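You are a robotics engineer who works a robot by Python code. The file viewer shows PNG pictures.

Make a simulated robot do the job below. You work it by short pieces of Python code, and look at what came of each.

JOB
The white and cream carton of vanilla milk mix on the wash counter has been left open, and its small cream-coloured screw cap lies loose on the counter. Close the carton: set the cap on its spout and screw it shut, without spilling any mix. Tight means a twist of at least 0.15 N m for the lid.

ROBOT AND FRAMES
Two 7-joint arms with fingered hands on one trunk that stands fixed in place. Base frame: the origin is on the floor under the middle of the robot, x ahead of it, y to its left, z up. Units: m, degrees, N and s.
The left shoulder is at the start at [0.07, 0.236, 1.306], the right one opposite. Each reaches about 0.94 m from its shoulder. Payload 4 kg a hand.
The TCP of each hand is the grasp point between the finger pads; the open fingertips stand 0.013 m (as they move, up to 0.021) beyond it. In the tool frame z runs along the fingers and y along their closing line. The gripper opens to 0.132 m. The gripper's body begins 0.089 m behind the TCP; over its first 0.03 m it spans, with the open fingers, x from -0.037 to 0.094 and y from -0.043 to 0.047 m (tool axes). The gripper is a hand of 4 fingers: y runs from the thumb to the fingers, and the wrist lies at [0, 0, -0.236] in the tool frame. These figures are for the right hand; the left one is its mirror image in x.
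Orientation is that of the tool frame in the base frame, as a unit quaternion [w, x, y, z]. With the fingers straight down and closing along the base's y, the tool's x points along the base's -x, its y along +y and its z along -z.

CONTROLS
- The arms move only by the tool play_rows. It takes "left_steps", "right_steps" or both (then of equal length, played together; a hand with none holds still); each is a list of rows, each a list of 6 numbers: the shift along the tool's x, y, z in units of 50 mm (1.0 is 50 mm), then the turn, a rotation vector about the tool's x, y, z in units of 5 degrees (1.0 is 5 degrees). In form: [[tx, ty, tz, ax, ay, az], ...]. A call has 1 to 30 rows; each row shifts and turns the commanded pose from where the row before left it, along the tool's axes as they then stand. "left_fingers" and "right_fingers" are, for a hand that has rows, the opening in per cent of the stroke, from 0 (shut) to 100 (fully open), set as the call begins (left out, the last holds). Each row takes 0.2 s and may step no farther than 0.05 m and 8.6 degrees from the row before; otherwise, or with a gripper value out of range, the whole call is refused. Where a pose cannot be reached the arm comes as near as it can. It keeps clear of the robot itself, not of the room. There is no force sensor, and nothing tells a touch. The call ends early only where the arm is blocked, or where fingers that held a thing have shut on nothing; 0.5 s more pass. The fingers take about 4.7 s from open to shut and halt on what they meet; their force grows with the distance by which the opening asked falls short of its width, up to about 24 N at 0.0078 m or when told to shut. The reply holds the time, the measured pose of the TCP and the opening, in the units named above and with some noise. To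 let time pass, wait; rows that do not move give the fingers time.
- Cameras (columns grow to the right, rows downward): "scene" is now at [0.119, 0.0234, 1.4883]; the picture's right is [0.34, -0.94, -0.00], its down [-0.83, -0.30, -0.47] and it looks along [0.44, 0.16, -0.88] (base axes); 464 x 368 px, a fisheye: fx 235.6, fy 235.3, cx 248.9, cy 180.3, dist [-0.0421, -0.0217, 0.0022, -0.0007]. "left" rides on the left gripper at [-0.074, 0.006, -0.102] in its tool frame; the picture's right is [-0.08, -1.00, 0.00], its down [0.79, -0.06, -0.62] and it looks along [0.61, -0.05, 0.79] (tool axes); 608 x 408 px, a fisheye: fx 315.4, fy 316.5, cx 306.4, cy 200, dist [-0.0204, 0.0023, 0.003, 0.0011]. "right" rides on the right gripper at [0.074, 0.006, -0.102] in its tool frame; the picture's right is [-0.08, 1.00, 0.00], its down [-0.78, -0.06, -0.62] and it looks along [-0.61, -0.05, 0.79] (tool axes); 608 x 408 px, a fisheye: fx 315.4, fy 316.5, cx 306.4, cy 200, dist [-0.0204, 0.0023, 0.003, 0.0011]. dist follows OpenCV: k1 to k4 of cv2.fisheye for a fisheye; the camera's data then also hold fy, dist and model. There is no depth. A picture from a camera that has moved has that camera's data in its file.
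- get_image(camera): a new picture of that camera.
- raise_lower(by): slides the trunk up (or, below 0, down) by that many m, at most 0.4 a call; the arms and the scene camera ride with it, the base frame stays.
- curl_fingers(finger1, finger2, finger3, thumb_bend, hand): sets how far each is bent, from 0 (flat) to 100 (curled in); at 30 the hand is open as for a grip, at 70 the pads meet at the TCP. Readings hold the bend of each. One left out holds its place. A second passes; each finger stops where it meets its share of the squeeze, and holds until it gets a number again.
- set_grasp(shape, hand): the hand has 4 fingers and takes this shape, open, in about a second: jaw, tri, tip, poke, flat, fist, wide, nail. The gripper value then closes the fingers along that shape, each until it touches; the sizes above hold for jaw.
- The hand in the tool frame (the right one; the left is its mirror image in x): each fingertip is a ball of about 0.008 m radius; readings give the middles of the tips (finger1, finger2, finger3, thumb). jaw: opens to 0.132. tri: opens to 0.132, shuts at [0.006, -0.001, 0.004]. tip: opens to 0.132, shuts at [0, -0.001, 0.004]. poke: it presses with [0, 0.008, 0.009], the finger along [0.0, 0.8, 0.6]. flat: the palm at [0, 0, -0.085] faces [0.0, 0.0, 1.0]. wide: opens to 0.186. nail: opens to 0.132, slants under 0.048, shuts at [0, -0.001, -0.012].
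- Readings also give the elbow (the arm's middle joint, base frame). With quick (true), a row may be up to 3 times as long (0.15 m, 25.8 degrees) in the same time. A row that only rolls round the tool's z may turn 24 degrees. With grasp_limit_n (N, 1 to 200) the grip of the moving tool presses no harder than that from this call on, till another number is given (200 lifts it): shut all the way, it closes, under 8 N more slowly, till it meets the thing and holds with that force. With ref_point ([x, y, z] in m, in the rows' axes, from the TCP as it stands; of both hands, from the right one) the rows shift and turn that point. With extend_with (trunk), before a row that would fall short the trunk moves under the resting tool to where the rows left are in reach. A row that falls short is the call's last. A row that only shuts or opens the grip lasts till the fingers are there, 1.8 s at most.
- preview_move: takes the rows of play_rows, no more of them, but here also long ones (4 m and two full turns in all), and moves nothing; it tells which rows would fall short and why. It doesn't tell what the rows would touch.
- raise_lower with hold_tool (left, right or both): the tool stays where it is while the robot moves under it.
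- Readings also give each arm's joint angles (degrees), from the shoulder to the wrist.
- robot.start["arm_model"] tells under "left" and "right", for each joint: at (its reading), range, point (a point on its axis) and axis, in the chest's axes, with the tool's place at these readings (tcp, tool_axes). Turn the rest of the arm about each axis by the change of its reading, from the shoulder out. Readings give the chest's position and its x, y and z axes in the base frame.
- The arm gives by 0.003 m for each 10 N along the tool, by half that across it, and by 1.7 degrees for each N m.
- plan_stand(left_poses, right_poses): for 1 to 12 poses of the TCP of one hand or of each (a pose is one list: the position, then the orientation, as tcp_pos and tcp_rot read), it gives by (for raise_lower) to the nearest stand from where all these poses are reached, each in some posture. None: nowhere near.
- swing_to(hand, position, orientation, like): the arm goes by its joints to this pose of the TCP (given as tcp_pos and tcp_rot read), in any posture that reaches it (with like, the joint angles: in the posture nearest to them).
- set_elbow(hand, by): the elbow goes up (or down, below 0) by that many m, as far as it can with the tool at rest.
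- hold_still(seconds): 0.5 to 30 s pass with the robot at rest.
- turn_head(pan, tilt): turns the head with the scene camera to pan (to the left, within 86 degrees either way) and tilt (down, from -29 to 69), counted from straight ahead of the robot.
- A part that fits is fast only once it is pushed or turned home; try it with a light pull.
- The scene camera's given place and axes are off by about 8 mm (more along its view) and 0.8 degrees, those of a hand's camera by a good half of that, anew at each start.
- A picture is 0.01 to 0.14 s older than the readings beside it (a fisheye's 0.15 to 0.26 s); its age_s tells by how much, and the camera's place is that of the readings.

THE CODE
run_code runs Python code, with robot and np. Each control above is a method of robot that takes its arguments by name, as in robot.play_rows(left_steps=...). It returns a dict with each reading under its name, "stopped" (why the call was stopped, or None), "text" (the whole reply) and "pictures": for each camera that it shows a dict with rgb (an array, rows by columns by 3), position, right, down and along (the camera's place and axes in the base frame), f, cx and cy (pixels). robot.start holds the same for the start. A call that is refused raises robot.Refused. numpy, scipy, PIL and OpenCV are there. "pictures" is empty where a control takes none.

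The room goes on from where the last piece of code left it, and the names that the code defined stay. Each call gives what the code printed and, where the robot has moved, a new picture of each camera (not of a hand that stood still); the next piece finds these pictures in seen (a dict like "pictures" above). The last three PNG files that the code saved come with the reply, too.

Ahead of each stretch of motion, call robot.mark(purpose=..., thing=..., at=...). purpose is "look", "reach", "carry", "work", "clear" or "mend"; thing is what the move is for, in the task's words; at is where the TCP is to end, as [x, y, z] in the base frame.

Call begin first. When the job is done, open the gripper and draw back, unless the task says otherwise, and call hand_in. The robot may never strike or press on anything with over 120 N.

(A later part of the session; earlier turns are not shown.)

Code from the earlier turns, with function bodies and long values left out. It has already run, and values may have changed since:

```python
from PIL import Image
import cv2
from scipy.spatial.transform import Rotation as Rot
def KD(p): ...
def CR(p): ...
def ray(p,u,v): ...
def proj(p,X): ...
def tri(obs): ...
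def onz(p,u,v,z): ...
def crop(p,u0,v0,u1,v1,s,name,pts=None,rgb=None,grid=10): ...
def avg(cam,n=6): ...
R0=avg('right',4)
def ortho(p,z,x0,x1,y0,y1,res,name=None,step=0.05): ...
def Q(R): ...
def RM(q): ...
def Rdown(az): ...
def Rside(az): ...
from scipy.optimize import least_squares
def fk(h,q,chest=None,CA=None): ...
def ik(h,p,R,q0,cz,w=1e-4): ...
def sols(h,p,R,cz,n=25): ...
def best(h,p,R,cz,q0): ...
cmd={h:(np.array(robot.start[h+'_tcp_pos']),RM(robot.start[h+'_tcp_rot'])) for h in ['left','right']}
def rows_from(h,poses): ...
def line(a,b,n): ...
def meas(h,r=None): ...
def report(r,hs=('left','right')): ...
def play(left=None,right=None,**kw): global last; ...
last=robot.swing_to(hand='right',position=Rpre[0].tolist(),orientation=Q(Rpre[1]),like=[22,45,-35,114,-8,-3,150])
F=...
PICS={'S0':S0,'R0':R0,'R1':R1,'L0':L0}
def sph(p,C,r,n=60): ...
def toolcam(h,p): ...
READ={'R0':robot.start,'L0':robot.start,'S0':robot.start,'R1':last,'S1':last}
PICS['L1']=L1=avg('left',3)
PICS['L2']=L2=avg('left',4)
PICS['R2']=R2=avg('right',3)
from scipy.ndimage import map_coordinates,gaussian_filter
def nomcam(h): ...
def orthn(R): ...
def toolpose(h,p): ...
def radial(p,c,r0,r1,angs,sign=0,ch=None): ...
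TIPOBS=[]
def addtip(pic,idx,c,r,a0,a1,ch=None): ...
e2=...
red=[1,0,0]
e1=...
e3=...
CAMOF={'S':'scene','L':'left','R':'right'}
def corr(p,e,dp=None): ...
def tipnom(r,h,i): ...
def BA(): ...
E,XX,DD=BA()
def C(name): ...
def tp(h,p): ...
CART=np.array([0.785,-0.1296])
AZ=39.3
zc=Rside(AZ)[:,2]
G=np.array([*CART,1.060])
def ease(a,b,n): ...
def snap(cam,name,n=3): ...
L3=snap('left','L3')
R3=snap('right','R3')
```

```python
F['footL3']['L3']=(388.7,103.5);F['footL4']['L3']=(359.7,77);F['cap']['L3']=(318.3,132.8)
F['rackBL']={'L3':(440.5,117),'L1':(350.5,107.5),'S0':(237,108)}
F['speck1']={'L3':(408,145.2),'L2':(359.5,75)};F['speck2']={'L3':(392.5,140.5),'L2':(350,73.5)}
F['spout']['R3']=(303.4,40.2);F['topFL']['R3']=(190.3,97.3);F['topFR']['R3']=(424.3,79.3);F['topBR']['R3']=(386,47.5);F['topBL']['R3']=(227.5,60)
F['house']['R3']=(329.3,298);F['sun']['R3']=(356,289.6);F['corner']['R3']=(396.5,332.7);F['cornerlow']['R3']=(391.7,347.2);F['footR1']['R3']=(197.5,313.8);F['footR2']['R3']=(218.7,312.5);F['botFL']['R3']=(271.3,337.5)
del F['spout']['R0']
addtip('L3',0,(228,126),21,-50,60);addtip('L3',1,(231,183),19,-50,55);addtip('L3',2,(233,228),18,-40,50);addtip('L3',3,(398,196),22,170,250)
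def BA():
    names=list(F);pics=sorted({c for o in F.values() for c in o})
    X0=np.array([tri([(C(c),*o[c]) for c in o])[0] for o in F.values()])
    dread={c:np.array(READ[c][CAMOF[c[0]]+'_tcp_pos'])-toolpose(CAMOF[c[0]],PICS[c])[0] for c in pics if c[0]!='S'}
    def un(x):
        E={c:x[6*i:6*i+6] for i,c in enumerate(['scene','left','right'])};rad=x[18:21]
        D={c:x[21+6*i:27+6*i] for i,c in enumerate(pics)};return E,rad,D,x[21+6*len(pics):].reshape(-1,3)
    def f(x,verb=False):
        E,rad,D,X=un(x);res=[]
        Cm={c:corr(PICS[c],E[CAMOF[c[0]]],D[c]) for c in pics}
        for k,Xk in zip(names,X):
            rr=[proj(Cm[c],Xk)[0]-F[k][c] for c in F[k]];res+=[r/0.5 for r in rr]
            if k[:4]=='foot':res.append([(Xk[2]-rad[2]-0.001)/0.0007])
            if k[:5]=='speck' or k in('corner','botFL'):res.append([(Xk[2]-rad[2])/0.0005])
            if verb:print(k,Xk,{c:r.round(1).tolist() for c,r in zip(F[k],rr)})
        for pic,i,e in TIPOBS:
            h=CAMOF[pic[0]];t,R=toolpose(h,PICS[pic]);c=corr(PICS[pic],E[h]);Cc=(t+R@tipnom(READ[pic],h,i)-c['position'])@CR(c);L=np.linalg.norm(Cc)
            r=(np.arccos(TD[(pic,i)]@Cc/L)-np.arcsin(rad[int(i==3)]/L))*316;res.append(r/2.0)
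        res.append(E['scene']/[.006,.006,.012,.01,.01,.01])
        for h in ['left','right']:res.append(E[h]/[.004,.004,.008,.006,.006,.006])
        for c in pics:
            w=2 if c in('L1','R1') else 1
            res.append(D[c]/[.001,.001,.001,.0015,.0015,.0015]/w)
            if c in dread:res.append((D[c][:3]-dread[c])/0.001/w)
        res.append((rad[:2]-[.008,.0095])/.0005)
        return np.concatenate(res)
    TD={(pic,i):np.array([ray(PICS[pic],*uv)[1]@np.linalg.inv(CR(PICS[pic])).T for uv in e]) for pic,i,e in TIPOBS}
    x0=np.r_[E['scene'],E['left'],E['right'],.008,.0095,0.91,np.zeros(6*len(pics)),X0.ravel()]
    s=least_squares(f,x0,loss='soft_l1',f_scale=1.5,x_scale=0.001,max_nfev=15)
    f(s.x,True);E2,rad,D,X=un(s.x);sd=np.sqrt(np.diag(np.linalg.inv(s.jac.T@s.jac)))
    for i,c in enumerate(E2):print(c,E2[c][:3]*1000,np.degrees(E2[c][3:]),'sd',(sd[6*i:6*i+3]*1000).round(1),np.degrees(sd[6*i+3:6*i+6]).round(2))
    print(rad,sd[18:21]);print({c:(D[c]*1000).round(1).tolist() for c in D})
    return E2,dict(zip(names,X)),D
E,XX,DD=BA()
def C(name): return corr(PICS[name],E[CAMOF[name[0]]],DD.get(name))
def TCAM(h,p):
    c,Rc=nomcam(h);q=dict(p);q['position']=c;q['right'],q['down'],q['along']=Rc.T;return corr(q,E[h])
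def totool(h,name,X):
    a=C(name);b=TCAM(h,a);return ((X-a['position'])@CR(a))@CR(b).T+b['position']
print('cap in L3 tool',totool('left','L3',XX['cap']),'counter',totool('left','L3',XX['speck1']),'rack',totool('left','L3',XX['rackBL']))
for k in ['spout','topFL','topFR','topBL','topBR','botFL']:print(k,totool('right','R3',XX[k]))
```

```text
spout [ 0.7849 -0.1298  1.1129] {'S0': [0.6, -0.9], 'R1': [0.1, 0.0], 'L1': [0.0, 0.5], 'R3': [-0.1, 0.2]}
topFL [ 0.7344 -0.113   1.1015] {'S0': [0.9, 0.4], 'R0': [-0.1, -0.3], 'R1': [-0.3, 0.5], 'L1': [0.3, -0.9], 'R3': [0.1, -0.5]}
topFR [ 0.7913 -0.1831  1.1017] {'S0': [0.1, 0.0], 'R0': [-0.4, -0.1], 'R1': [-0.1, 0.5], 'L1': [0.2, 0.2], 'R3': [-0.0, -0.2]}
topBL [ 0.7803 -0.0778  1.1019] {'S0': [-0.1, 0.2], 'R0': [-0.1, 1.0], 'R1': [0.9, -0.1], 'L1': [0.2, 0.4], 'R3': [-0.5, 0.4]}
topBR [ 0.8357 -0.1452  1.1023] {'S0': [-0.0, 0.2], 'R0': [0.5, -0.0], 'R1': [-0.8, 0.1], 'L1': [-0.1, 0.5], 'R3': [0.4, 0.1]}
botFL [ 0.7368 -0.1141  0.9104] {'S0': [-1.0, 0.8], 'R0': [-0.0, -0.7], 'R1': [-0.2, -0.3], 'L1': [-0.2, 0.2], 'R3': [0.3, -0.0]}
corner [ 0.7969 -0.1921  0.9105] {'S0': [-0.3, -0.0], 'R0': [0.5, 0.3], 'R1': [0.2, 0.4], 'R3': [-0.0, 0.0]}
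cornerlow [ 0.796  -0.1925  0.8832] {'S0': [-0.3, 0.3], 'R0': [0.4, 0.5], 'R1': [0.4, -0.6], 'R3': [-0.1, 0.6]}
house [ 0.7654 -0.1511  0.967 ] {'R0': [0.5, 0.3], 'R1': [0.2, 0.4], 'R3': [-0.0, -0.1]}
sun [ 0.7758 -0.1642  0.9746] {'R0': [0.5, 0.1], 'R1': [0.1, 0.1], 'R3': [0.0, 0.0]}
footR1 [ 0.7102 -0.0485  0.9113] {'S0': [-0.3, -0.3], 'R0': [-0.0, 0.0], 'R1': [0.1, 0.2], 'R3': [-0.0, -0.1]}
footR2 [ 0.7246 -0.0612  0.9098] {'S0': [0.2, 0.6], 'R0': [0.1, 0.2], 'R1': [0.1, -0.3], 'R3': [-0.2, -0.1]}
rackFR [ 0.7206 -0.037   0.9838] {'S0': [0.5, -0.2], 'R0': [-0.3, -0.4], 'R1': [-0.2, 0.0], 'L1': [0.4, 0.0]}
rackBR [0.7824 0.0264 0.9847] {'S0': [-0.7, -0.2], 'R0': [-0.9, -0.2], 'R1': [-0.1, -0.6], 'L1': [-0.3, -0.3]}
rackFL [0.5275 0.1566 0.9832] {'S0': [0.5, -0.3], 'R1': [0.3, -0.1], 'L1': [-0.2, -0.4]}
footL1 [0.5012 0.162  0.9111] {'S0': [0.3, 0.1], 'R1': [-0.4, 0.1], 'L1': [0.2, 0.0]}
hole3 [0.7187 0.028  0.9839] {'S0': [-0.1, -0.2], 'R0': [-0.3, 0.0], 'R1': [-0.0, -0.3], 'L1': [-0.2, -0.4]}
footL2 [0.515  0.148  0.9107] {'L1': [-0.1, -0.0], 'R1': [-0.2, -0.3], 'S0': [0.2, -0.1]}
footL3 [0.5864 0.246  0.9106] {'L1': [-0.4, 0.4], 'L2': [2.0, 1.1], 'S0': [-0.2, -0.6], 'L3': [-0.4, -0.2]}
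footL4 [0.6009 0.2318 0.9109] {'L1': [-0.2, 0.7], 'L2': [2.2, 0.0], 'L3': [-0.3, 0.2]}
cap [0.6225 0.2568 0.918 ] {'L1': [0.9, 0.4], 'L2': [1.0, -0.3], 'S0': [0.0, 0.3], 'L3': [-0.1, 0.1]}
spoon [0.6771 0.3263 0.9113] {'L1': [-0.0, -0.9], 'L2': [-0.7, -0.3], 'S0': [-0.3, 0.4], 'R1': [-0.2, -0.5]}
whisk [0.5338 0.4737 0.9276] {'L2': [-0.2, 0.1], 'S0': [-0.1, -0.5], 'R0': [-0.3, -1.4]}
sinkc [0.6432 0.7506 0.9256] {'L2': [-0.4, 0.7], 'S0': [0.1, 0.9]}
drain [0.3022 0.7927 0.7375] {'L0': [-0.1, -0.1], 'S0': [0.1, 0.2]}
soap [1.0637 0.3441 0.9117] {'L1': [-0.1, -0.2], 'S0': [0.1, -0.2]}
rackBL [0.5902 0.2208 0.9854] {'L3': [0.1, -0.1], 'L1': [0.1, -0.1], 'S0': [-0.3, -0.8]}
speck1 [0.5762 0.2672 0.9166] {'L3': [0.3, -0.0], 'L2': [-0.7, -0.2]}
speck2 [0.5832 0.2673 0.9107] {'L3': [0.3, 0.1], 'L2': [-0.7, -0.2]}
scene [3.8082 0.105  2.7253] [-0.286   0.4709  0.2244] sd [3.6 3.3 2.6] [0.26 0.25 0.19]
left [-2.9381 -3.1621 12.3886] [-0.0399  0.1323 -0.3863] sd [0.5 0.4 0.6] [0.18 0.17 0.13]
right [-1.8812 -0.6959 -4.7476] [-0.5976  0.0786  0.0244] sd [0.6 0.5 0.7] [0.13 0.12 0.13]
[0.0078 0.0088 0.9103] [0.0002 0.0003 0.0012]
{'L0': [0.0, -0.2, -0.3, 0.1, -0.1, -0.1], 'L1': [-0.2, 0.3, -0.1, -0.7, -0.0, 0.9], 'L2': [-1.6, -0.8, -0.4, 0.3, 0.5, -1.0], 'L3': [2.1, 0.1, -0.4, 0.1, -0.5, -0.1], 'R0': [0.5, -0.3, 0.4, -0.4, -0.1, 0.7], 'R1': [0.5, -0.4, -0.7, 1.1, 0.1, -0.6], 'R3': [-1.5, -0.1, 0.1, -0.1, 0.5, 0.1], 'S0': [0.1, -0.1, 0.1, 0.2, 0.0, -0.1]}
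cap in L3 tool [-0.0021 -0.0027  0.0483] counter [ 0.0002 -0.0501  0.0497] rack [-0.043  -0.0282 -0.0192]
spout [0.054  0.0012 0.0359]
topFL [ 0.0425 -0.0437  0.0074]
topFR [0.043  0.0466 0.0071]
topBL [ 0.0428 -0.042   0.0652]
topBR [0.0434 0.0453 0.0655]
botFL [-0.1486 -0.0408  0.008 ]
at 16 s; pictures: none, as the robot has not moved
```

```python
def C0(name): return corr(PICS[name],E[CAMOF[name[0]]])
ims=[ortho(C0(n),0.910,0.55,0.70,0.20,0.35,0.0003,f'o{n}.png',0.02) for n in ['L1','L2','L3']]
Image.fromarray(np.hstack([np.array(Image.open(f'o{n}.png')) for n in ['L1','L2','L3']])).save('a.png')
def hp(im):
    g=im.astype(np.float32).mean(2);return cv2.GaussianBlur(g,(0,0),2.5)/cv2.GaussianBlur(g,(0,0),8)-1
H=[hp(i) for i in ims]
Image.fromarray(np.clip(np.hstack(H)*6000+128,0,255).astype(np.uint8)).save('b.png')
for r in range(20,400,70):
    o=[]
    for c in range(20,400,70):
        m=cv2.matchTemplate(np.clip(H[1],-.01,.01)[r-20:r+110,c-20:c+110],np.clip(H[2],-.01,.01)[r:r+90,c:c+90],cv2.TM_CCOEFF_NORMED);_,v,_,l=cv2.minMaxLoc(m)
        o.append(f'({-(l[1]-20)*.3:.1f},{-(l[0]-20)*.3:.1f}|{v:.2f})')
    print(round(0.7-(r+45)*.0003,3),*o)
for n in ['L1','L2','L3']:
    r=READ[n];print(n,r['left_tcp_pos'],toolpose('left',PICS[n])[0],fk('left',r['left_joint angles'],r['chest position'],r['chest axes'])[0])
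```

```text
0.68 (6.0,-4.2|0.26) (-6.0,1.2|0.08) (4.5,6.0|0.18) (-5.4,5.7|0.15) (-5.4,4.5|0.20) (5.7,3.9|0.75)
0.659 (1.2,3.3|0.47) (2.4,3.0|0.40) (3.3,3.0|0.39) (4.2,3.0|0.25) (-6.0,0.9|0.20) (5.7,3.6|0.77)
0.638 (1.5,2.1|0.64) (2.4,2.4|0.74) (3.3,2.1|0.73) (4.8,-1.5|0.68) (5.7,1.8|0.77) (5.7,2.4|0.88)
0.617 (1.5,1.5|0.78) (2.4,1.2|0.69) (3.3,1.2|0.53) (5.4,-1.8|0.72) (5.1,0.6|0.70) (6.0,1.8|0.88)
0.596 (-3.9,0.9|0.37) (2.7,0.3|0.48) (3.6,0.3|0.57) (5.1,0.3|0.70) (5.4,0.3|0.82) (6.0,1.2|0.71)
0.576 (3.0,4.5|0.15) (3.3,0.6|0.16) (4.2,-0.6|0.28) (4.5,-0.6|0.92) (5.1,-0.3|0.59) (6.0,1.2|0.21)
L1 [0.5307, 0.2201, 1.1794] [0.5326 0.2216 1.181 ] [0.5288 0.2212 1.1822]
L2 [0.6148, 0.2656, 1.0712] [0.6161 0.2665 1.0729] [0.6109 0.2659 1.073 ]
L3 [0.6244, 0.2588, 0.9656] [0.6234 0.2582 0.9667] [0.6218 0.2571 0.9697]
at 16 s; pictures: oL3.png, a.png, b.png
```

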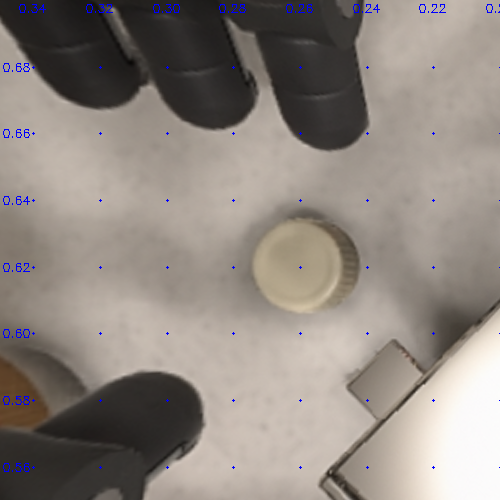

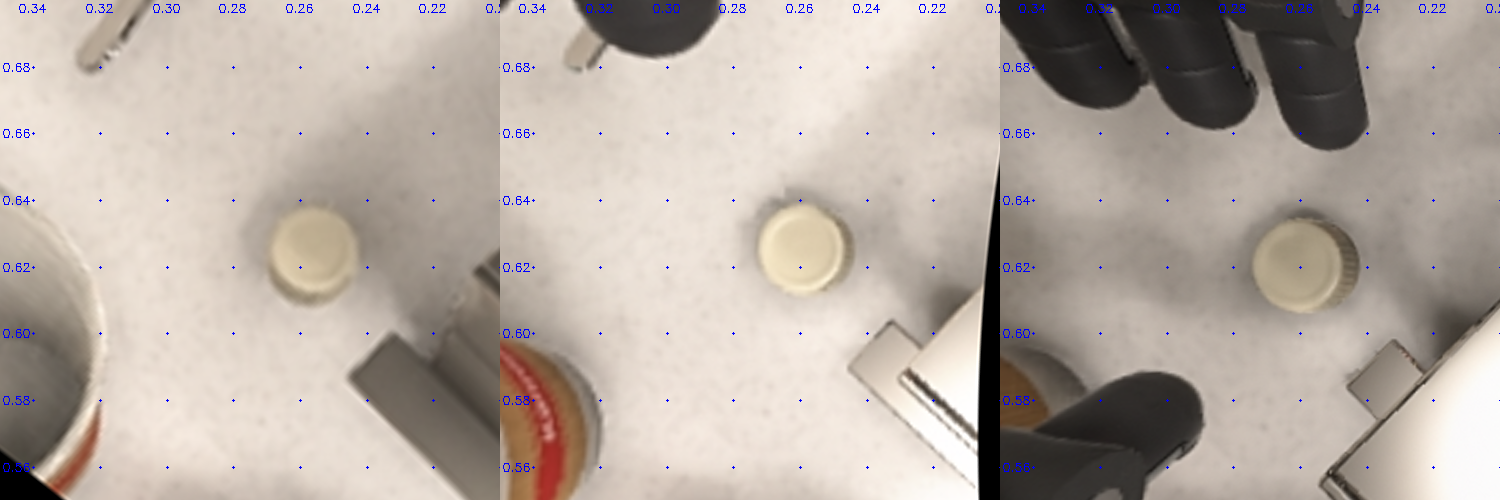

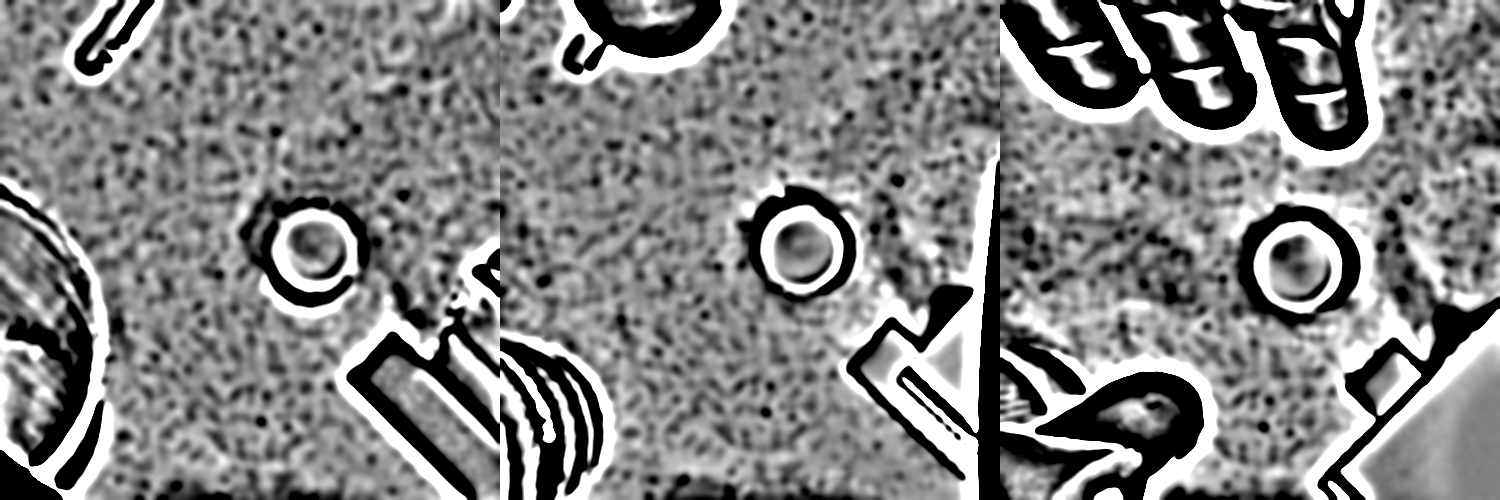

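```python
last=robot.hold_still(seconds=0.5);report(last)
L4=snap('left','L4');R4=snap('right','R4');tp('left',L4);tp('right',R4)
def track(a,b,uv,w=9,init=None):
    ga=cv2.cvtColor(a['rgb'],cv2.COLOR_RGB2GRAY);gb=cv2.cvtColor(b['rgb'],cv2.COLOR_RGB2GRAY)
    p=np.array(uv,np.float32).reshape(-1,1,2)
    q,st,er=cv2.calcOpticalFlowPyrLK(ga,gb,p,None,winSize=(2*w+1,2*w+1),maxLevel=1,criteria=(3,50,0.001))
    return q.reshape(-1,2).astype(float)
for k,o in F.items():
    for a,b in (('L3','L4'),('R3','R4')):
        if a in o:
            o[b]=tuple(track(PICS[a],PICS[b],[o[a]],30 if k=='cap' else 9)[0]);print(k,a,np.array(o[b])-o[a])
```

```text
t 16.0 stopped None chest [0.0056, -0.0008, 1.306]
left [0.6245 0.2588 0.9656] dp [0.0005 0.0023 0.0006] drot(base) [ 0.24 -0.1   0.02] open 0.0471 q [106.0, 29.7, -124.8, 77.6, -66.5, 18.7, 127.7] elbow [0.3772, 0.3831, 1.3771]
   bend [56.0, 56.0, 56.0, 56.0] tips [[-0.0236, 0.0326, 0.0046], [0.0, 0.0316, 0.0048], [0.0232, 0.0318, 0.0045], [0.0001, -0.0337, 0.0039]]
right [ 0.757  -0.1524  1.0581] dp [-0.0009 -0.0006 -0.0019] drot(base) [ 0.28 -0.07  0.11] open 0.1201 q [30.1, 37.5, -33.5, 85.4, -14.1, 9.1, 135.4] elbow [0.2368, -0.4317, 1.0699]
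   bend [33.0, 33.0, 33.0, 34.0] tips [[0.0232, 0.0679, 0.0057], [0.0001, 0.068, 0.0052], [-0.0229, 0.0682, 0.0047], [0.0005, -0.0704, 0.0044]]
left cam-derived tcp [0.6234 0.2582 0.9667] dp [-0.0006  0.0017  0.0017] drot [ 0.1  -0.08 -0.01]
right cam-derived tcp [ 0.758  -0.1512  1.0588] dp [ 0.0001  0.0005 -0.0012] drot [ 0.23 -0.05 -0.09]
spout R3 [-4.9738 -0.0518]
topFL R3 [-1.5466 -0.2781]
topFR R3 [-1.8461 -0.6582]
topBL R3 [-0.5099 -0.2623]
topBR R3 [-1.2061 -0.2528]
botFL R3 [-0.6333  0.4899]
corner R3 [-0.95    0.1022]
cornerlow R3 [-0.8767 -0.099 ]
house R3 [-1.2133 -0.29  ]
sun R3 [-0.6581 -0.1438]
footR1 R3 [-0.6042 -0.288 ]
footR2 R3 [-0.9339 -0.1846]
footL3 L3 [ 0.099  -0.1118]
footL4 L3 [-0.0871  0.4041]
cap L3 [0.0266 0.1053]
rackBL L3 [0.0378 0.0248]
speck1 L3 [-0.0809  0.0616]
speck2 L3 [-0.1256  0.2045]
at 16 s; pictures: scene
```

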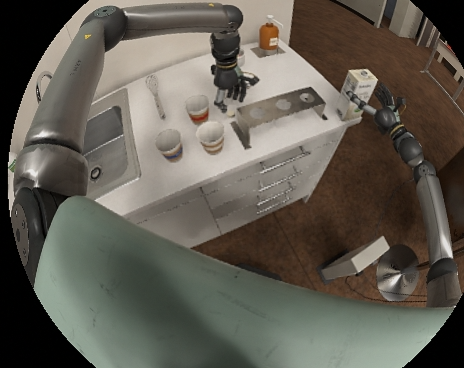

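```python
def corr(p,e,dp=None):
    R=orthn(CR(p));q=dict(p);q['position']=p['position']+R@e[:3];R=R@Rot.from_rotvec(e[3:]).as_matrix()
    if dp is not None:
        dR=Rot.from_rotvec(dp[3:]).as_matrix();pv=p.get('pivot',q['position'])
        q['position']=pv+dR@(q['position']-pv)+dp[:3];R=dR@R
    q['right'],q['down'],q['along']=R.T;return q
for n,p in PICS.items():
    if n[0]!='S':p['pivot']=toolpose(CAMOF[n[0]],p)[0]
F['spout']['R4']=(302.0,39.9)
for k in list(F):
    F[k].pop('R3',None)
    if 'L3' in F[k]:F[k]['L4']=F[k].pop('L3')
    if k[:5]=='speck':del F[k]
i=0
for r,c in [(425,265),(330,115),(270,50),(200,60),(200,150),(215,410),(290,420),(390,200),(370,290),(290,170),(460,300),(150,440)]:
    o={};w=30
    def XY(r,c):return np.array([0.70-r*.0003,0.35-c*.0003,0.910])
    o['L4']=tuple(proj(C0('L3'),XY(r,c))[0])
    for j,n in enumerate(['L1','L2']):
        Hp=np.pad(np.clip(H[j],-.012,.012),30)
        m=cv2.matchTemplate(Hp[r-w:r+w+60,c-w:c+w+60],np.clip(H[2],-.015,.015)[r-w:r+w,c-w:c+w],cv2.TM_CCOEFF_NORMED);_,v,_,l=cv2.minMaxLoc(m)
        print(n,r,c,l,round(v,2),end=' | ')
        if v>0.55:o[n]=tuple(proj(C0(n),XY(r+l[1]-30,c+l[0]-30))[0])
    print()
    if len(o)>1:F[f'speck{i}']=o;i+=1
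import inspect
def BA():
    names=list(F);pics=sorted({c for o in F.values() for c in o})
    X0=np.array([tri([(C0(c),*o[c]) for c in o])[0] if k[:5]!='speck' else onz(C0('L4'),*o['L4'],0.91) for k,o in F.items()])
    dread={c:np.array(READ[c][CAMOF[c[0]]+'_tcp_pos'])-toolpose(CAMOF[c[0]],PICS[c])[0] for c in pics if c[0]!='S'}
    idx={c:[i for i,k in enumerate(names) if c in F[k]] for c in pics};ob={c:np.array([F[names[i]][c] for i in idx[c]]) for c in pics}
    def un(x):
        E={c:x[6*i:6*i+6] for i,c in enumerate(['scene','left','right'])};rad=x[18:21]
        D={c:x[21+6*i:27+6*i] for i,c in enumerate(pics)};return E,rad,D,x[21+6*len(pics):].reshape(-1,3)
    def f(x,verb=False):
        E,rad,D,X=un(x);res=[]
        Cm={c:corr(PICS[c],E[CAMOF[c[0]]],D[c]) for c in pics}
        for c in pics:res.append(((proj(Cm[c],X[idx[c]])-ob[c])/0.5).ravel())
        for k,Xk in zip(names,X):
            if k[:4]=='foot':res.append([(Xk[2]-rad[2]-0.001)/0.0007])
            if k[:5]=='speck' or k in('corner','botFL'):res.append([(Xk[2]-rad[2])/0.0003])
            if verb:print(k,Xk,{c:(proj(Cm[c],Xk)[0]-F[k][c]).round(1).tolist() for c in F[k]})
        for pic,i,e in TIPOBS:
            h=CAMOF[pic[0]];c,Rc=nomcam(h);Cc=(tipnom(READ[pic],h,i)-c-Rc@E[h][:3])@Rc@Rot.from_rotvec(E[h][3:]).as_matrix();L=np.linalg.norm(Cc)
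            r=(np.arccos(TD[(pic,i)]@Cc/L)-np.arcsin(rad[int(i==3)]/L))*316;res.append(r/2.0)
        res.append(E['scene']/[.006,.006,.012,.01,.01,.01])
        for h in ['left','right']:res.append(E[h]/[.004,.004,.008,.006,.006,.006])
        for c in pics:
            w=2 if c in('L1','R1','L2') else 1
            res.append(D[c]/[.001,.001,.001,.0015,.0015,.03 if c in('L1','L2') else .0015]/w)
            if c in dread:res.append((D[c][:3]-dread[c])/0.001/w)
        res.append((rad[:2]-[.008,.0095])/.0005)
        return np.concatenate(res)
    TD={(pic,i):np.array([ray(PICS[pic],*uv)[1]@np.linalg.inv(CR(PICS[pic])).T for uv in e]) for pic,i,e in TIPOBS}
    x0=np.r_[E['scene'],E['left'],E['right'],.008,.0095,0.91,np.zeros(6*len(pics)),X0.ravel()]
    s=least_squares(f,x0,x_scale=0.001,max_nfev=10)
    s=least_squares(f,s.x,loss='soft_l1',f_scale=1.5,x_scale=0.001,max_nfev=20)
    f(s.x,True);E2,rad,D,X=un(s.x);sd=np.sqrt(np.diag(np.linalg.inv(s.jac.T@s.jac)))
    for i,c in enumerate(E2):print(c,E2[c][:3]*1000,np.degrees(E2[c][3:]),'sd',(sd[6*i:6*i+3]*1000).round(1),np.degrees(sd[6*i+3:6*i+6]).round(2))
    print(rad,sd[18:21]);print({c:(D[c]*1000).round(1).tolist() for c in D})
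    return E2,dict(zip(names,X)),D
E,XX,DD=BA()
print('cap in L4 tool',totool('left','L4',XX['cap']),'counter',totool('left','L4',XX['speck8']),'rack',totool('left','L4',XX['rackBL']))
for k in ['spout','topFL','topFR','topBL','topBR','botFL']:print(k,totool('right','R4',XX[k]))
```

```text
L1 425 265 (28, 25) 0.95 | L2 425 265 (32, 15) 0.96 | 
L1 330 115 (27, 26) 0.36 | L2 330 115 (29, 22) 0.83 | 
L1 270 50 (57, 56) 0.36 | L2 270 50 (25, 25) 0.85 | 
L1 200 60 (53, 52) 0.31 | L2 200 60 (0, 44) 0.45 | 
L1 200 150 (26, 26) 0.78 | L2 200 150 (22, 23) 0.82 | 
L1 215 410 (27, 27) 0.71 | L2 215 410 (22, 11) 0.91 | 
L1 290 420 (26, 25) 0.56 | L2 290 420 (26, 11) 0.9 | 
L1 390 200 (46, 24) 0.36 | L2 390 200 (48, 15) 0.31 | 
L1 370 290 (27, 25) 0.93 | L2 370 290 (30, 15) 0.95 | 
L1 290 170 (26, 26) 0.62 | L2 290 170 (26, 21) 0.62 | 
L1 460 300 (28, 25) 0.69 | L2 460 300 (33, 14) 0.65 | 
L1 150 440 (25, 26) 0.79 | L2 150 440 (19, 10) 0.88 | 
spout [ 0.7858 -0.13    1.1129] {'S0': [0.4, -1.1], 'R1': [0.1, -0.1], 'L1': [0.0, 0.4], 'R4': [-0.1, 0.2]}
topFL [ 0.7351 -0.1133  1.1016] {'S0': [0.7, 0.4], 'R0': [-0.1, -0.3], 'R1': [-0.3, 0.4], 'L1': [0.1, -0.9], 'R4': [0.1, -0.5]}
topFR [ 0.7922 -0.1833  1.1016] {'S0': [0.0, -0.1], 'R0': [-0.3, -0.1], 'R1': [-0.2, 0.3], 'L1': [0.2, -0.1], 'R4': [0.1, -0.2]}
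topBL [ 0.7813 -0.0781  1.1019] {'S0': [-0.3, 0.2], 'R0': [-0.2, 1.0], 'R1': [1.1, -0.2], 'L1': [0.2, 0.5], 'R4': [-0.6, 0.5]}
topBR [ 0.8366 -0.1455  1.1022] {'S0': [-0.1, 0.0], 'R0': [0.6, -0.0], 'R1': [-0.9, 0.1], 'L1': [-0.1, 0.3], 'R4': [0.5, 0.0]}
botFL [ 0.7371 -0.1146  0.9103] {'S0': [-0.8, 0.9], 'R0': [-0.1, -0.8], 'R1': [-0.1, -0.0], 'L1': [-0.4, -0.1], 'R4': [0.3, -0.4]}
corner [ 0.7973 -0.1924  0.9102] {'S0': [-0.1, -0.1], 'R0': [0.6, 0.2], 'R1': [0.1, 0.5], 'R4': [0.0, -0.1]}
cornerlow [ 0.7975 -0.1924  0.8813] {'S0': [-0.4, 0.3], 'R0': [0.6, 0.2], 'R1': [0.4, -0.4], 'R4': [-0.1, 0.4]}
house [ 0.765  -0.1519  0.9683] {'R0': [0.3, 0.4], 'R1': [0.0, 0.1], 'R4': [-0.0, 0.1]}
sun [ 0.7759 -0.165   0.9752] {'R0': [0.3, 0.1], 'R1': [0.2, -0.1], 'R4': [-0.1, 0.1]}
footR1 [ 0.7108 -0.0486  0.9113] {'S0': [-0.3, -0.3], 'R0': [-0.0, -0.0], 'R1': [0.2, 0.2], 'R4': [-0.1, -0.1]}
footR2 [ 0.7247 -0.062   0.9108] {'S0': [0.5, 0.5], 'R0': [-0.0, 0.3], 'R1': [0.0, -0.3], 'R4': [-0.2, 0.0]}
rackFR [ 0.7212 -0.0372  0.9838] {'S0': [0.4, -0.2], 'R0': [-0.3, -0.4], 'R1': [-0.2, 0.0], 'L1': [0.3, 0.1]}
rackBR [0.7833 0.0263 0.9846] {'S0': [-0.7, -0.2], 'R0': [-0.9, -0.2], 'R1': [-0.0, -0.5], 'L1': [-0.1, -0.2]}
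rackFL [0.5282 0.1567 0.9837] {'S0': [0.3, -0.2], 'R1': [0.2, -0.2], 'L1': [-0.1, -0.2]}
footL1 [0.5022 0.1617 0.9114] {'S0': [0.3, 0.2], 'R1': [-0.2, 0.2], 'L1': [0.3, 0.0]}
hole3 [0.7194 0.0278 0.9839] {'S0': [-0.2, -0.2], 'R0': [-0.3, 0.0], 'R1': [0.0, -0.2], 'L1': [-0.1, -0.2]}
footL2 [0.5159 0.1479 0.911 ] {'L1': [-0.0, -0.0], 'R1': [-0.1, -0.2], 'S0': [0.2, 0.0]}
footL3 [0.586  0.2461 0.9116] {'L1': [-0.3, -0.3], 'L2': [0.2, 0.2], 'S0': [-0.3, -0.4], 'L4': [-0.2, -0.2]}
footL4 [0.6002 0.2321 0.9114] {'L1': [-0.1, -0.3], 'L2': [-0.1, -0.0], 'L4': [-0.1, -0.0]}
cap [0.6215 0.256  0.9202] {'L1': [0.7, 0.2], 'L2': [0.1, -0.1], 'S0': [0.0, 0.4], 'L4': [0.1, -0.1]}
spoon [0.6776 0.3243 0.9117] {'L1': [-0.2, -0.0], 'L2': [-0.1, 0.2], 'S0': [0.3, 0.7], 'R1': [-0.1, -0.0]}
whisk [0.5394 0.4797 0.9247] {'L2': [0.0, -0.1], 'S0': [-0.2, -0.8], 'R0': [-0.1, -0.2]}
sinkc [0.6618 0.7756 0.914 ] {'L2': [-0.0, 0.0], 'S0': [0.0, 0.1]}
drain [0.3003 0.7859 0.7486] {'L0': [-0.2, 0.1], 'S0': [0.3, 0.1]}
soap [1.0569 0.3424 0.9156] {'L1': [-0.0, -0.0], 'S0': [0.0, -0.0]}
rackBL [0.59   0.2205 0.9861] {'L1': [-0.1, -0.0], 'S0': [-0.5, -0.4], 'L4': [-0.0, -0.0]}
speck0 [0.5743 0.2705 0.9102] {'L4': [-0.1, -0.0], 'L1': [0.1, 0.1], 'L2': [0.2, -0.0]}
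speck1 [0.6023 0.3153 0.9102] {'L4': [-0.1, -0.1], 'L2': [0.2, 0.1]}
speck2 [0.6201 0.3351 0.9102] {'L4': [-0.1, 0.2], 'L2': [0.1, -0.2]}
speck3 [0.6409 0.3053 0.9102] {'L4': [0.2, 0.1], 'L1': [-0.0, 0.0], 'L2': [-0.3, -0.1]}
speck4 [0.6367 0.2277 0.9102] {'L4': [0.1, 0.0], 'L1': [0.3, 0.1], 'L2': [0.1, -0.1]}
speck5 [0.6144 0.2246 0.9102] {'L4': [0.1, -0.0], 'L1': [-0.2, 0.0], 'L2': [-0.2, 0.2]}
speck6 [0.5906 0.2631 0.9102] {'L4': [-0.0, -0.0], 'L1': [-0.1, 0.1], 'L2': [0.0, 0.1]}
speck7 [0.6142 0.2992 0.9101] {'L4': [0.1, 0.1], 'L1': [-0.1, 0.2], 'L2': [-0.1, -0.1]}
speck8 [0.5639 0.2601 0.9102] {'L4': [0.0, 0.0], 'L1': [0.2, 0.0], 'L2': [0.0, -0.1]}
speck9 [0.6561 0.2189 0.9102] {'L4': [-0.0, 0.1], 'L1': [-0.1, 0.1], 'L2': [0.0, -0.1]}
scene [ 7.6183 -1.7236  1.1865] [-0.3536  0.1583  0.3083] sd [3.7 3.3 2.6] [0.26 0.25 0.19]
left [-2.9928 -3.7762 12.9409] [-0.2665  0.1022 -0.6411] sd [0.5 0.4 0.6] [0.17 0.18 0.15]
right [-1.5432 -0.8171 -4.4444] [-0.6003  0.0555  0.0659] sd [0.6 0.5 0.7] [0.12 0.11 0.12]
[0.0078 0.0092 0.9102] [0.0002 0.0003 0.001 ]
{'L0': [-0.1, -0.2, -0.3, 0.5, 0.1, -0.0], 'L1': [0.2, 0.8, -1.3, 0.1, -1.4, -1.9], 'L2': [-3.4, -1.2, -0.4, -0.5, 1.2, -41.5], 'L4': [0.9, 0.6, -0.6, 0.3, -0.2, 0.2], 'R0': [0.8, -0.5, 0.7, -0.5, -0.4, 0.7], 'R1': [0.4, -0.8, -0.7, 2.0, -0.9, -1.7], 'R4': [-1.2, -1.0, -0.1, -0.0, 0.7, -0.2], 'S0': [0.1, -0.1, 0.0, -0.0, 0.1, -0.1]}
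cap in L4 tool [-0.0033 -0.0024  0.0459] counter [-0.0093 -0.0598  0.0558] rack [-0.0436 -0.0271 -0.0201]
spout [0.054  0.0009 0.0366]
topFL [ 0.0426 -0.0441  0.0079]
topFR [0.0429 0.0463 0.0079]
topBL [ 0.0428 -0.0421  0.066 ]
topBR [0.0433 0.0451 0.0662]
botFL [-0.1487 -0.0412  0.0081]
at 16 s; pictures: none, as the robot has not moved
```

```python
def circ(c,r,ax,n=120):
    ax=np.array(ax,float);ax/=np.linalg.norm(ax);a=np.cross(ax,[0.1,1,0.05]);a/=np.linalg.norm(a);b=np.cross(ax,a)
    t=np.linspace(0,2*np.pi,n,endpoint=False)[:,None];return np.array(c)+r*(np.cos(t)*a+np.sin(t)*b)
def sdist(poly,pts):
    a=poly;b=np.roll(poly,-1,0);d=b-a;out=[];cen=poly.mean(0)
    for p in pts:
        t=np.clip(((p-a)*d).sum(1)/np.maximum((d*d).sum(1),1e-12),0,1);q=a+t[:,None]*d;L=np.linalg.norm(p-q,axis=1);i=L.argmin()
        n=np.array([d[i,1],-d[i,0]]);n*=np.sign(n@(q[i]-cen));out.append(L[i]*np.sign(n@(p-q[i])))
    return np.array(out)
from scipy.spatial import ConvexHull
def hull(uv): return uv[ConvexHull(uv).vertices]
cam=TCAM('left',L4)
eo=np.vstack([radial(L4,(318,127.5),24,32,np.arange(0,360,12),-1,[0.5,0.5,-1])])
eo2=np.vstack([radial(L4,(318,127.5),25,32,np.arange(215,300,10),1),radial(L4,(318,127.5),25,32,np.arange(10,140,10),-1)])
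ei=radial(L4,(318.3,132.8),20,28,np.arange(215,310,10),-1)
def model(x): 
    return proj(cam,circ([x[0],x[1],0.056],x[2],[0,0,1])),proj(cam,circ([x[0],x[1],0.056-x[3]],x[2],[0,0,1]))
for e in (eo,eo2):
    s=least_squares(lambda x:np.r_[sdist(hull(np.vstack(model(x))),e),sdist(model(x)[1],ei)],[-0.003,-0.002,0.013,0.011],x_scale=0.001,loss='soft_l1',f_scale=0.4);print(s.x,np.abs(s.fun).mean())
crop(L4,280,90,355,165,12,'a.png',np.vstack(model(s.x)))
camR=TCAM('right',R4)
sp=np.array([0.054,0.0009,0.0366])
pts=np.vstack([proj(camR,circ(sp,0.0104,[1,0,0])),proj(camR,circ(sp-[0.0095,0,0],0.0104,[1,0,0])),proj(camR,circ(sp-[0.0105,0,0],0.0155,[1,0,0]))])
crop(R4,260,25,345,80,14,'b.png',pts)
```

```text
[-0.0045 -0.002   0.0122  0.0135] 0.7352566525878557
[-0.0048 -0.0021  0.0119  0.0138] 0.36705920015615623
at 16 s; pictures: a.png, b.png
```

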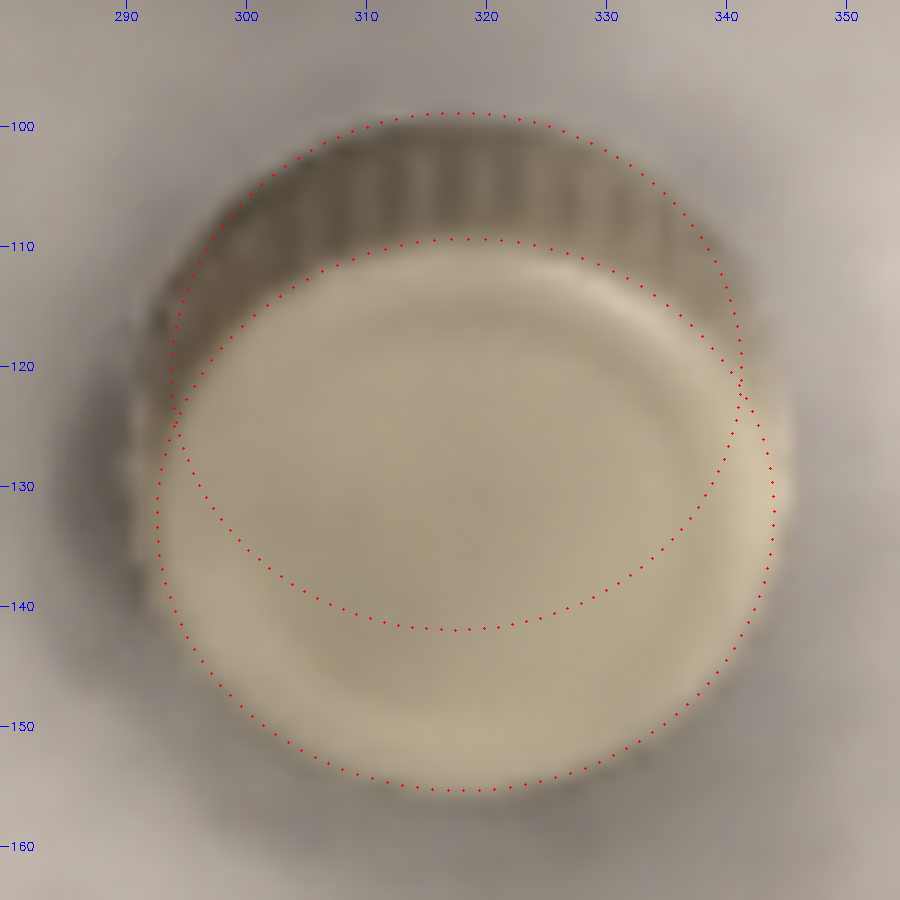

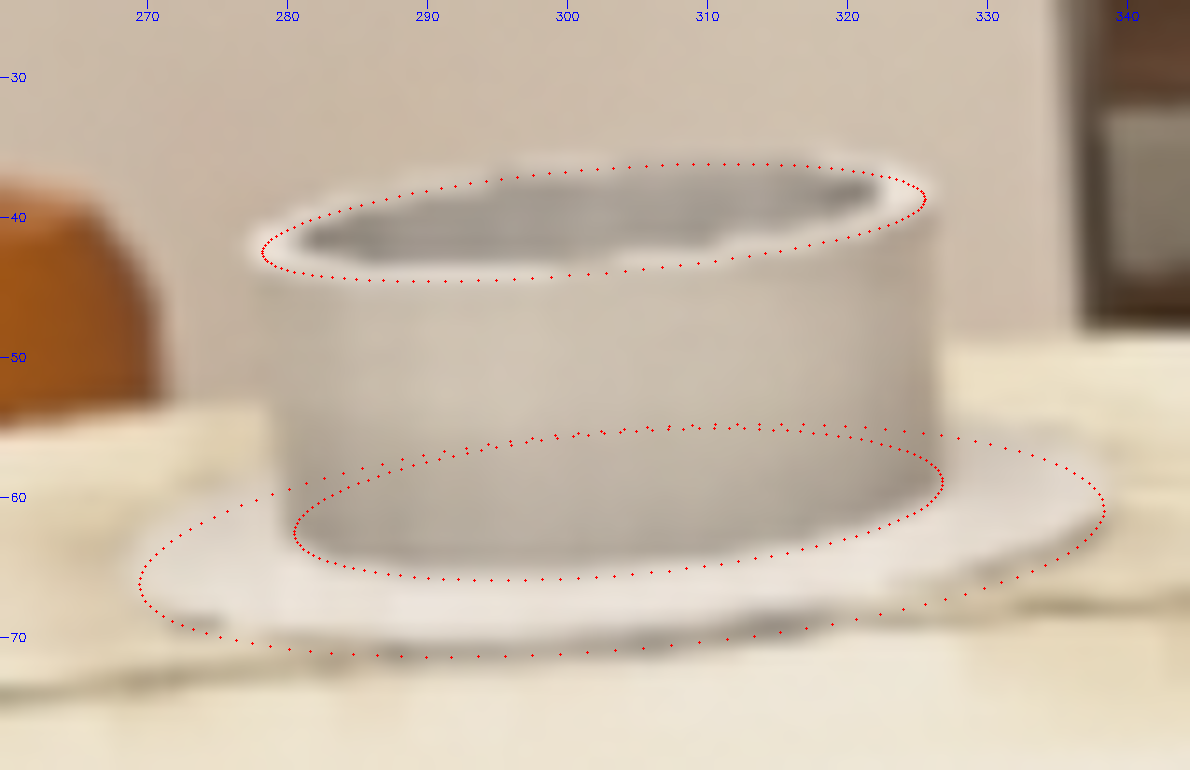

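```python
def tmove(h,d,rv=(0,0,0)):
    p,R=cmd[h];return p+R@np.array(d),R@Rot.from_rotvec(rv,degrees=True).as_matrix()
lt=tmove('left',[-0.0035,-0.0021,0.0428]);rt=tmove('right',[0,0.0012,0.032])
robot.mark(purpose='reach',thing='screw cap (left hand) and carton (right hand)',at=lt[0].round(4).tolist())
play(left=ease(cmd['left'],lt,6),right=ease(cmd['right'],rt,6),left_fingers=29,right_fingers=80)
L5=snap('left','L5');R5=snap('right','R5');tp('left',L5);tp('right',R5)
def pnp(h,p,X,uv,verb=True):
    p['pivot']=toolpose(h,p)[0]
    s=least_squares(lambda d:np.r_[((proj(corr(p,E[h],d),X)-uv)/0.3).ravel(),d/[.003,.003,.003,.004,.004,.004]],np.zeros(6),x_scale=0.001,loss='soft_l1')
    if verb:print('pnp',s.x*1000,'res px',np.abs(s.fun[:-6]).mean()*0.3)
    return s.x
def planefit(ref,name,z=0.9102,box=(0.55,0.70,0.20,0.35)):
    x0,x1,y0,y1=box;res=0.0003
    A=hp(ortho(C(ref),z,*box,res));B=hp(ortho(C0(name),z,*box,res));X=[];uv=[];w=22
    for r in range(45,455,25):
        for c in range(45,455,25):
            T=A[r-w:r+w,c-w:c+w]
            if np.abs(T).max()>0.035:continue
            m=cv2.matchTemplate(np.clip(B[r-w-15:r+w+15,c-w-15:c+w+15],-.015,.015),np.clip(T,-.015,.015),cv2.TM_CCOEFF_NORMED);_,v,_,l=cv2.minMaxLoc(m)
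            if v>0.65:
                X.append([x1-r*res,y1-c*res,z]);uv.append(proj(C0(name),[x1-(r+l[1]-15)*res,y1-(c+l[0]-15)*res,z])[0])
    print(len(X),'patches');DD[name]=pnp('left',PICS[name],np.array(X),np.array(uv))
planefit('L4','L5')
print('cap top',totool('left','L5',XX['cap']),'cap base',totool('left','L5',np.r_[XX['cap'][:2],0.9102]))
crop(L5,200,90,430,270,5,'a.png',proj(C('L5'),circ(XX['cap'],0.012,[0,0,1],40)),grid=20)
crop(R5,140,20,480,130,4,'b.png',proj(C0('R5'),np.array([XX[k] for k in ['spout','topFL','topFR','topBL','topBR']])),grid=20)
```

```text
t 17.6 stopped None chest [0.0055, -0.0006, 1.3065]
left [0.6206 0.2555 0.9245] dp [-0.0007  0.0021  0.0023] drot(base) [ 0.13 -0.34  0.02] open 0.0377 q [102.0, 28.9, -126.2, 76.7, -62.3, 16.4, 128.8] elbow [0.3809, 0.3818, 1.3561]
   bend [58.0, 58.0, 58.0, 58.0] tips [[-0.0237, 0.0269, 0.0041], [-0.0001, 0.027, 0.0054], [0.0229, 0.0268, 0.0061], [0.0, -0.0294, 0.0034]]
right [ 0.7832 -0.1318  1.0598] dp [-0.0002  0.0006 -0.0002] drot(base) [ 0.36 -0.04 -0.12] open 0.1061 q [34.6, 32.9, -35.3, 79.2, -15.0, 9.3, 133.5] elbow [0.2591, -0.4073, 1.0713]
   bend [38.0, 38.0, 38.0, 38.0] tips [[0.0222, 0.061, 0.005], [0.0007, 0.0611, 0.0048], [-0.0227, 0.0614, 0.0047], [-0.0005, -0.0622, 0.0041]]
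left cam-derived tcp [0.6219 0.2558 0.9254] dp [0.0005 0.0024 0.0032] drot [ 0.3  -0.31  0.1 ]
right cam-derived tcp [ 0.7826 -0.1312  1.0591] dp [-0.0008  0.0012 -0.0009] drot [ 0.21  0.07 -0.04]
45 patches
pnp [ 0.1394  0.3591 -0.9642 -2.5168  5.4191 -0.239 ] res px 0.2598116178245565
cap top [-0.0002 -0.0004  0.0043] cap base [-0.0003 -0.0004  0.0143]
at 18 s; pictures: scene, right, left, a.png, b.png
```

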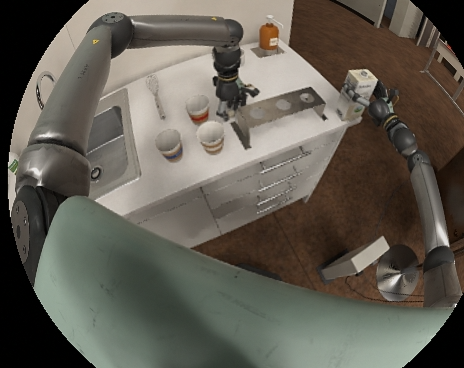

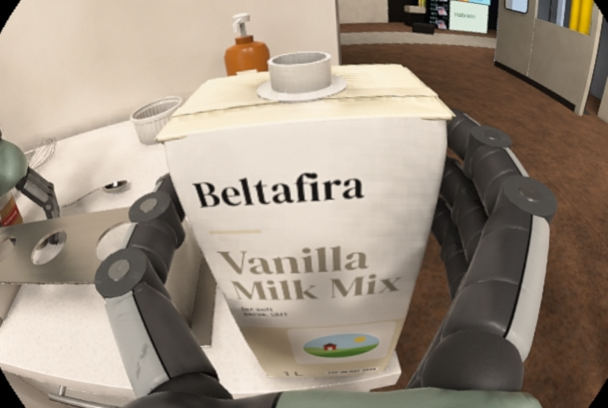

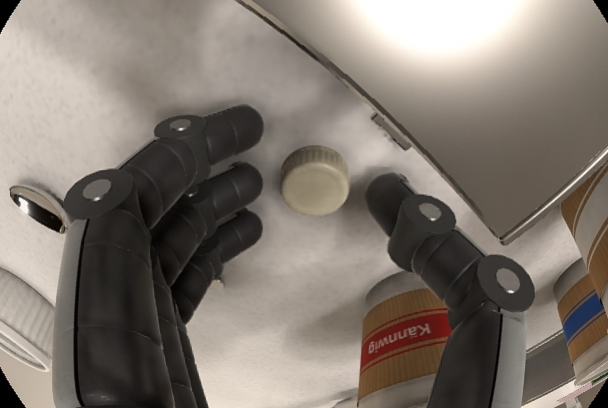

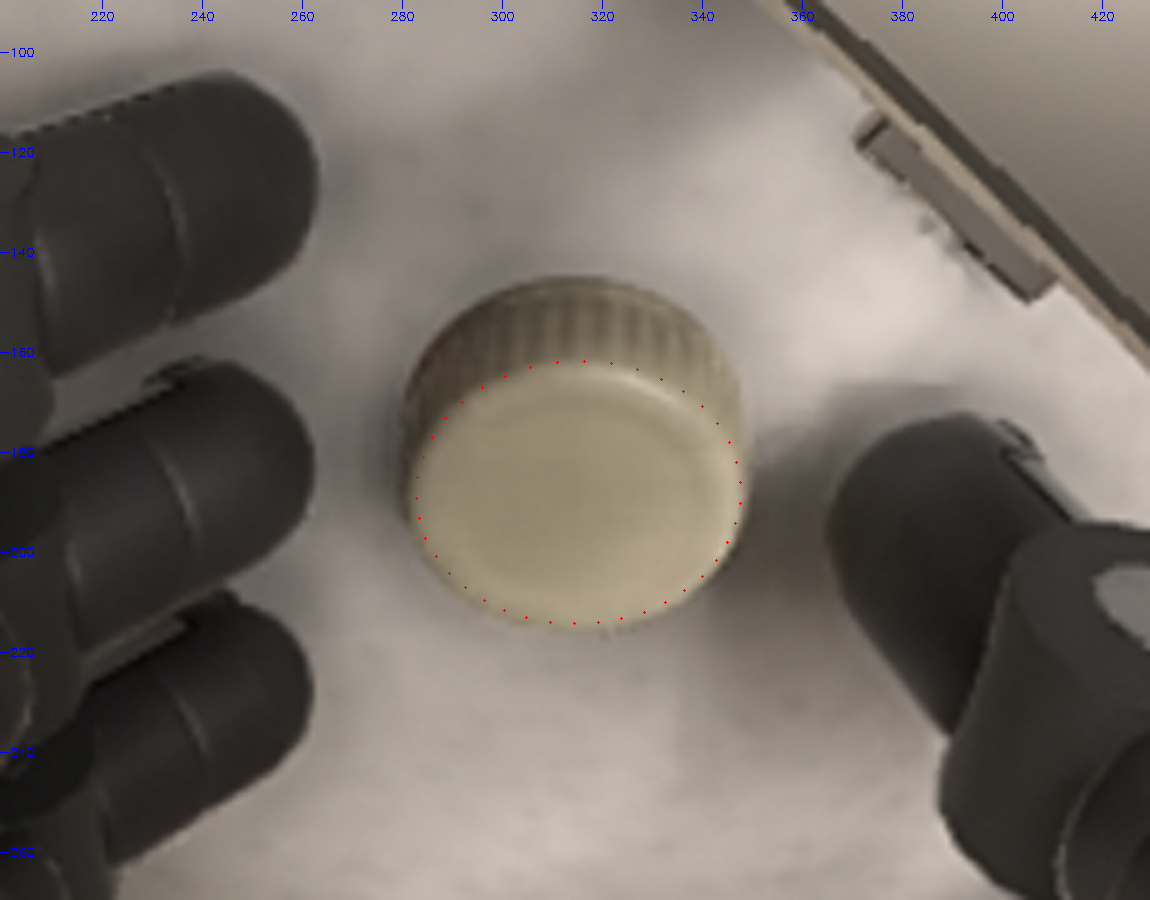

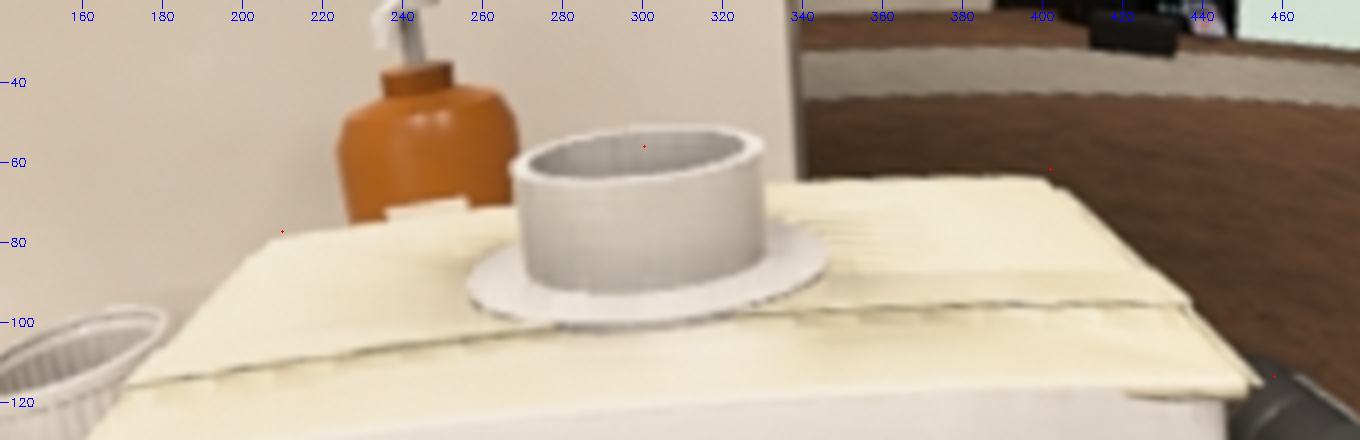

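```python
cam=TCAM('left',L5)
nb=onz(cam,315,144.6,0.0143);print('near bottom',nb,'width',np.linalg.norm(onz(cam,279.7,178,0.009)-onz(cam,348.8,178,0.009)))
for z in [0.002,0.003,0.004,0.005]:print(onz(cam,315.3,188.5,z))
lt=tmove('left',[-0.0001,-0.0001,0.0010])
robot.mark(purpose='reach',thing='screw cap',at=lt[0].round(4).tolist())
play(left=[lt]*6,left_fingers=10,grasp_limit_n=12)
L6=snap('left','L6');tp('left',L6)
planefit('L4','L6');print('cap base',totool('left','L6',np.r_[XX['cap'][:2],0.9102]))
crop(L6,200,90,430,270,5,'a.png',proj(C('L6'),circ(XX['cap'],0.012,[0,0,1],40)),grid=20)
```

```text
near bottom [-0.0135  0.0009  0.0143] width 0.026207559182726492
[-0.0024 -0.0002  0.002 ]
[-0.0017 -0.0003  0.003 ]
[-0.0009 -0.0004  0.004 ]
[-0.0002 -0.0004  0.005 ]
t 19.1 stopped None chest [0.005, -0.0009, 1.3065]
left [0.6204 0.2556 0.9247] dp [-0.0008  0.0023  0.0035] drot(base) [ 0.13 -0.34  0.02] open 0.0187 q [102.0, 29.0, -126.2, 76.8, -62.3, 16.4, 128.8] elbow [0.382, 0.3829, 1.3537]
   bend [69.0, 62.0, 69.0, 64.0] tips [[-0.0227, 0.0114, 0.0024], [0.0003, 0.0215, 0.0061], [0.0229, 0.0102, 0.0033], [-0.0003, -0.0185, 0.0025]]
left cam-derived tcp [0.6206 0.2544 0.925 ] dp [-0.0006  0.001   0.0038] drot [ 0.17 -0.29 -0.04]
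32 patches
pnp [ 0.8302  1.1078 -0.4004 -1.0637  1.4365  1.0655] res px 0.401981258744502
cap base [ 0.0005 -0.0001  0.0144]
at 19 s; pictures: scene, left, a.png
```

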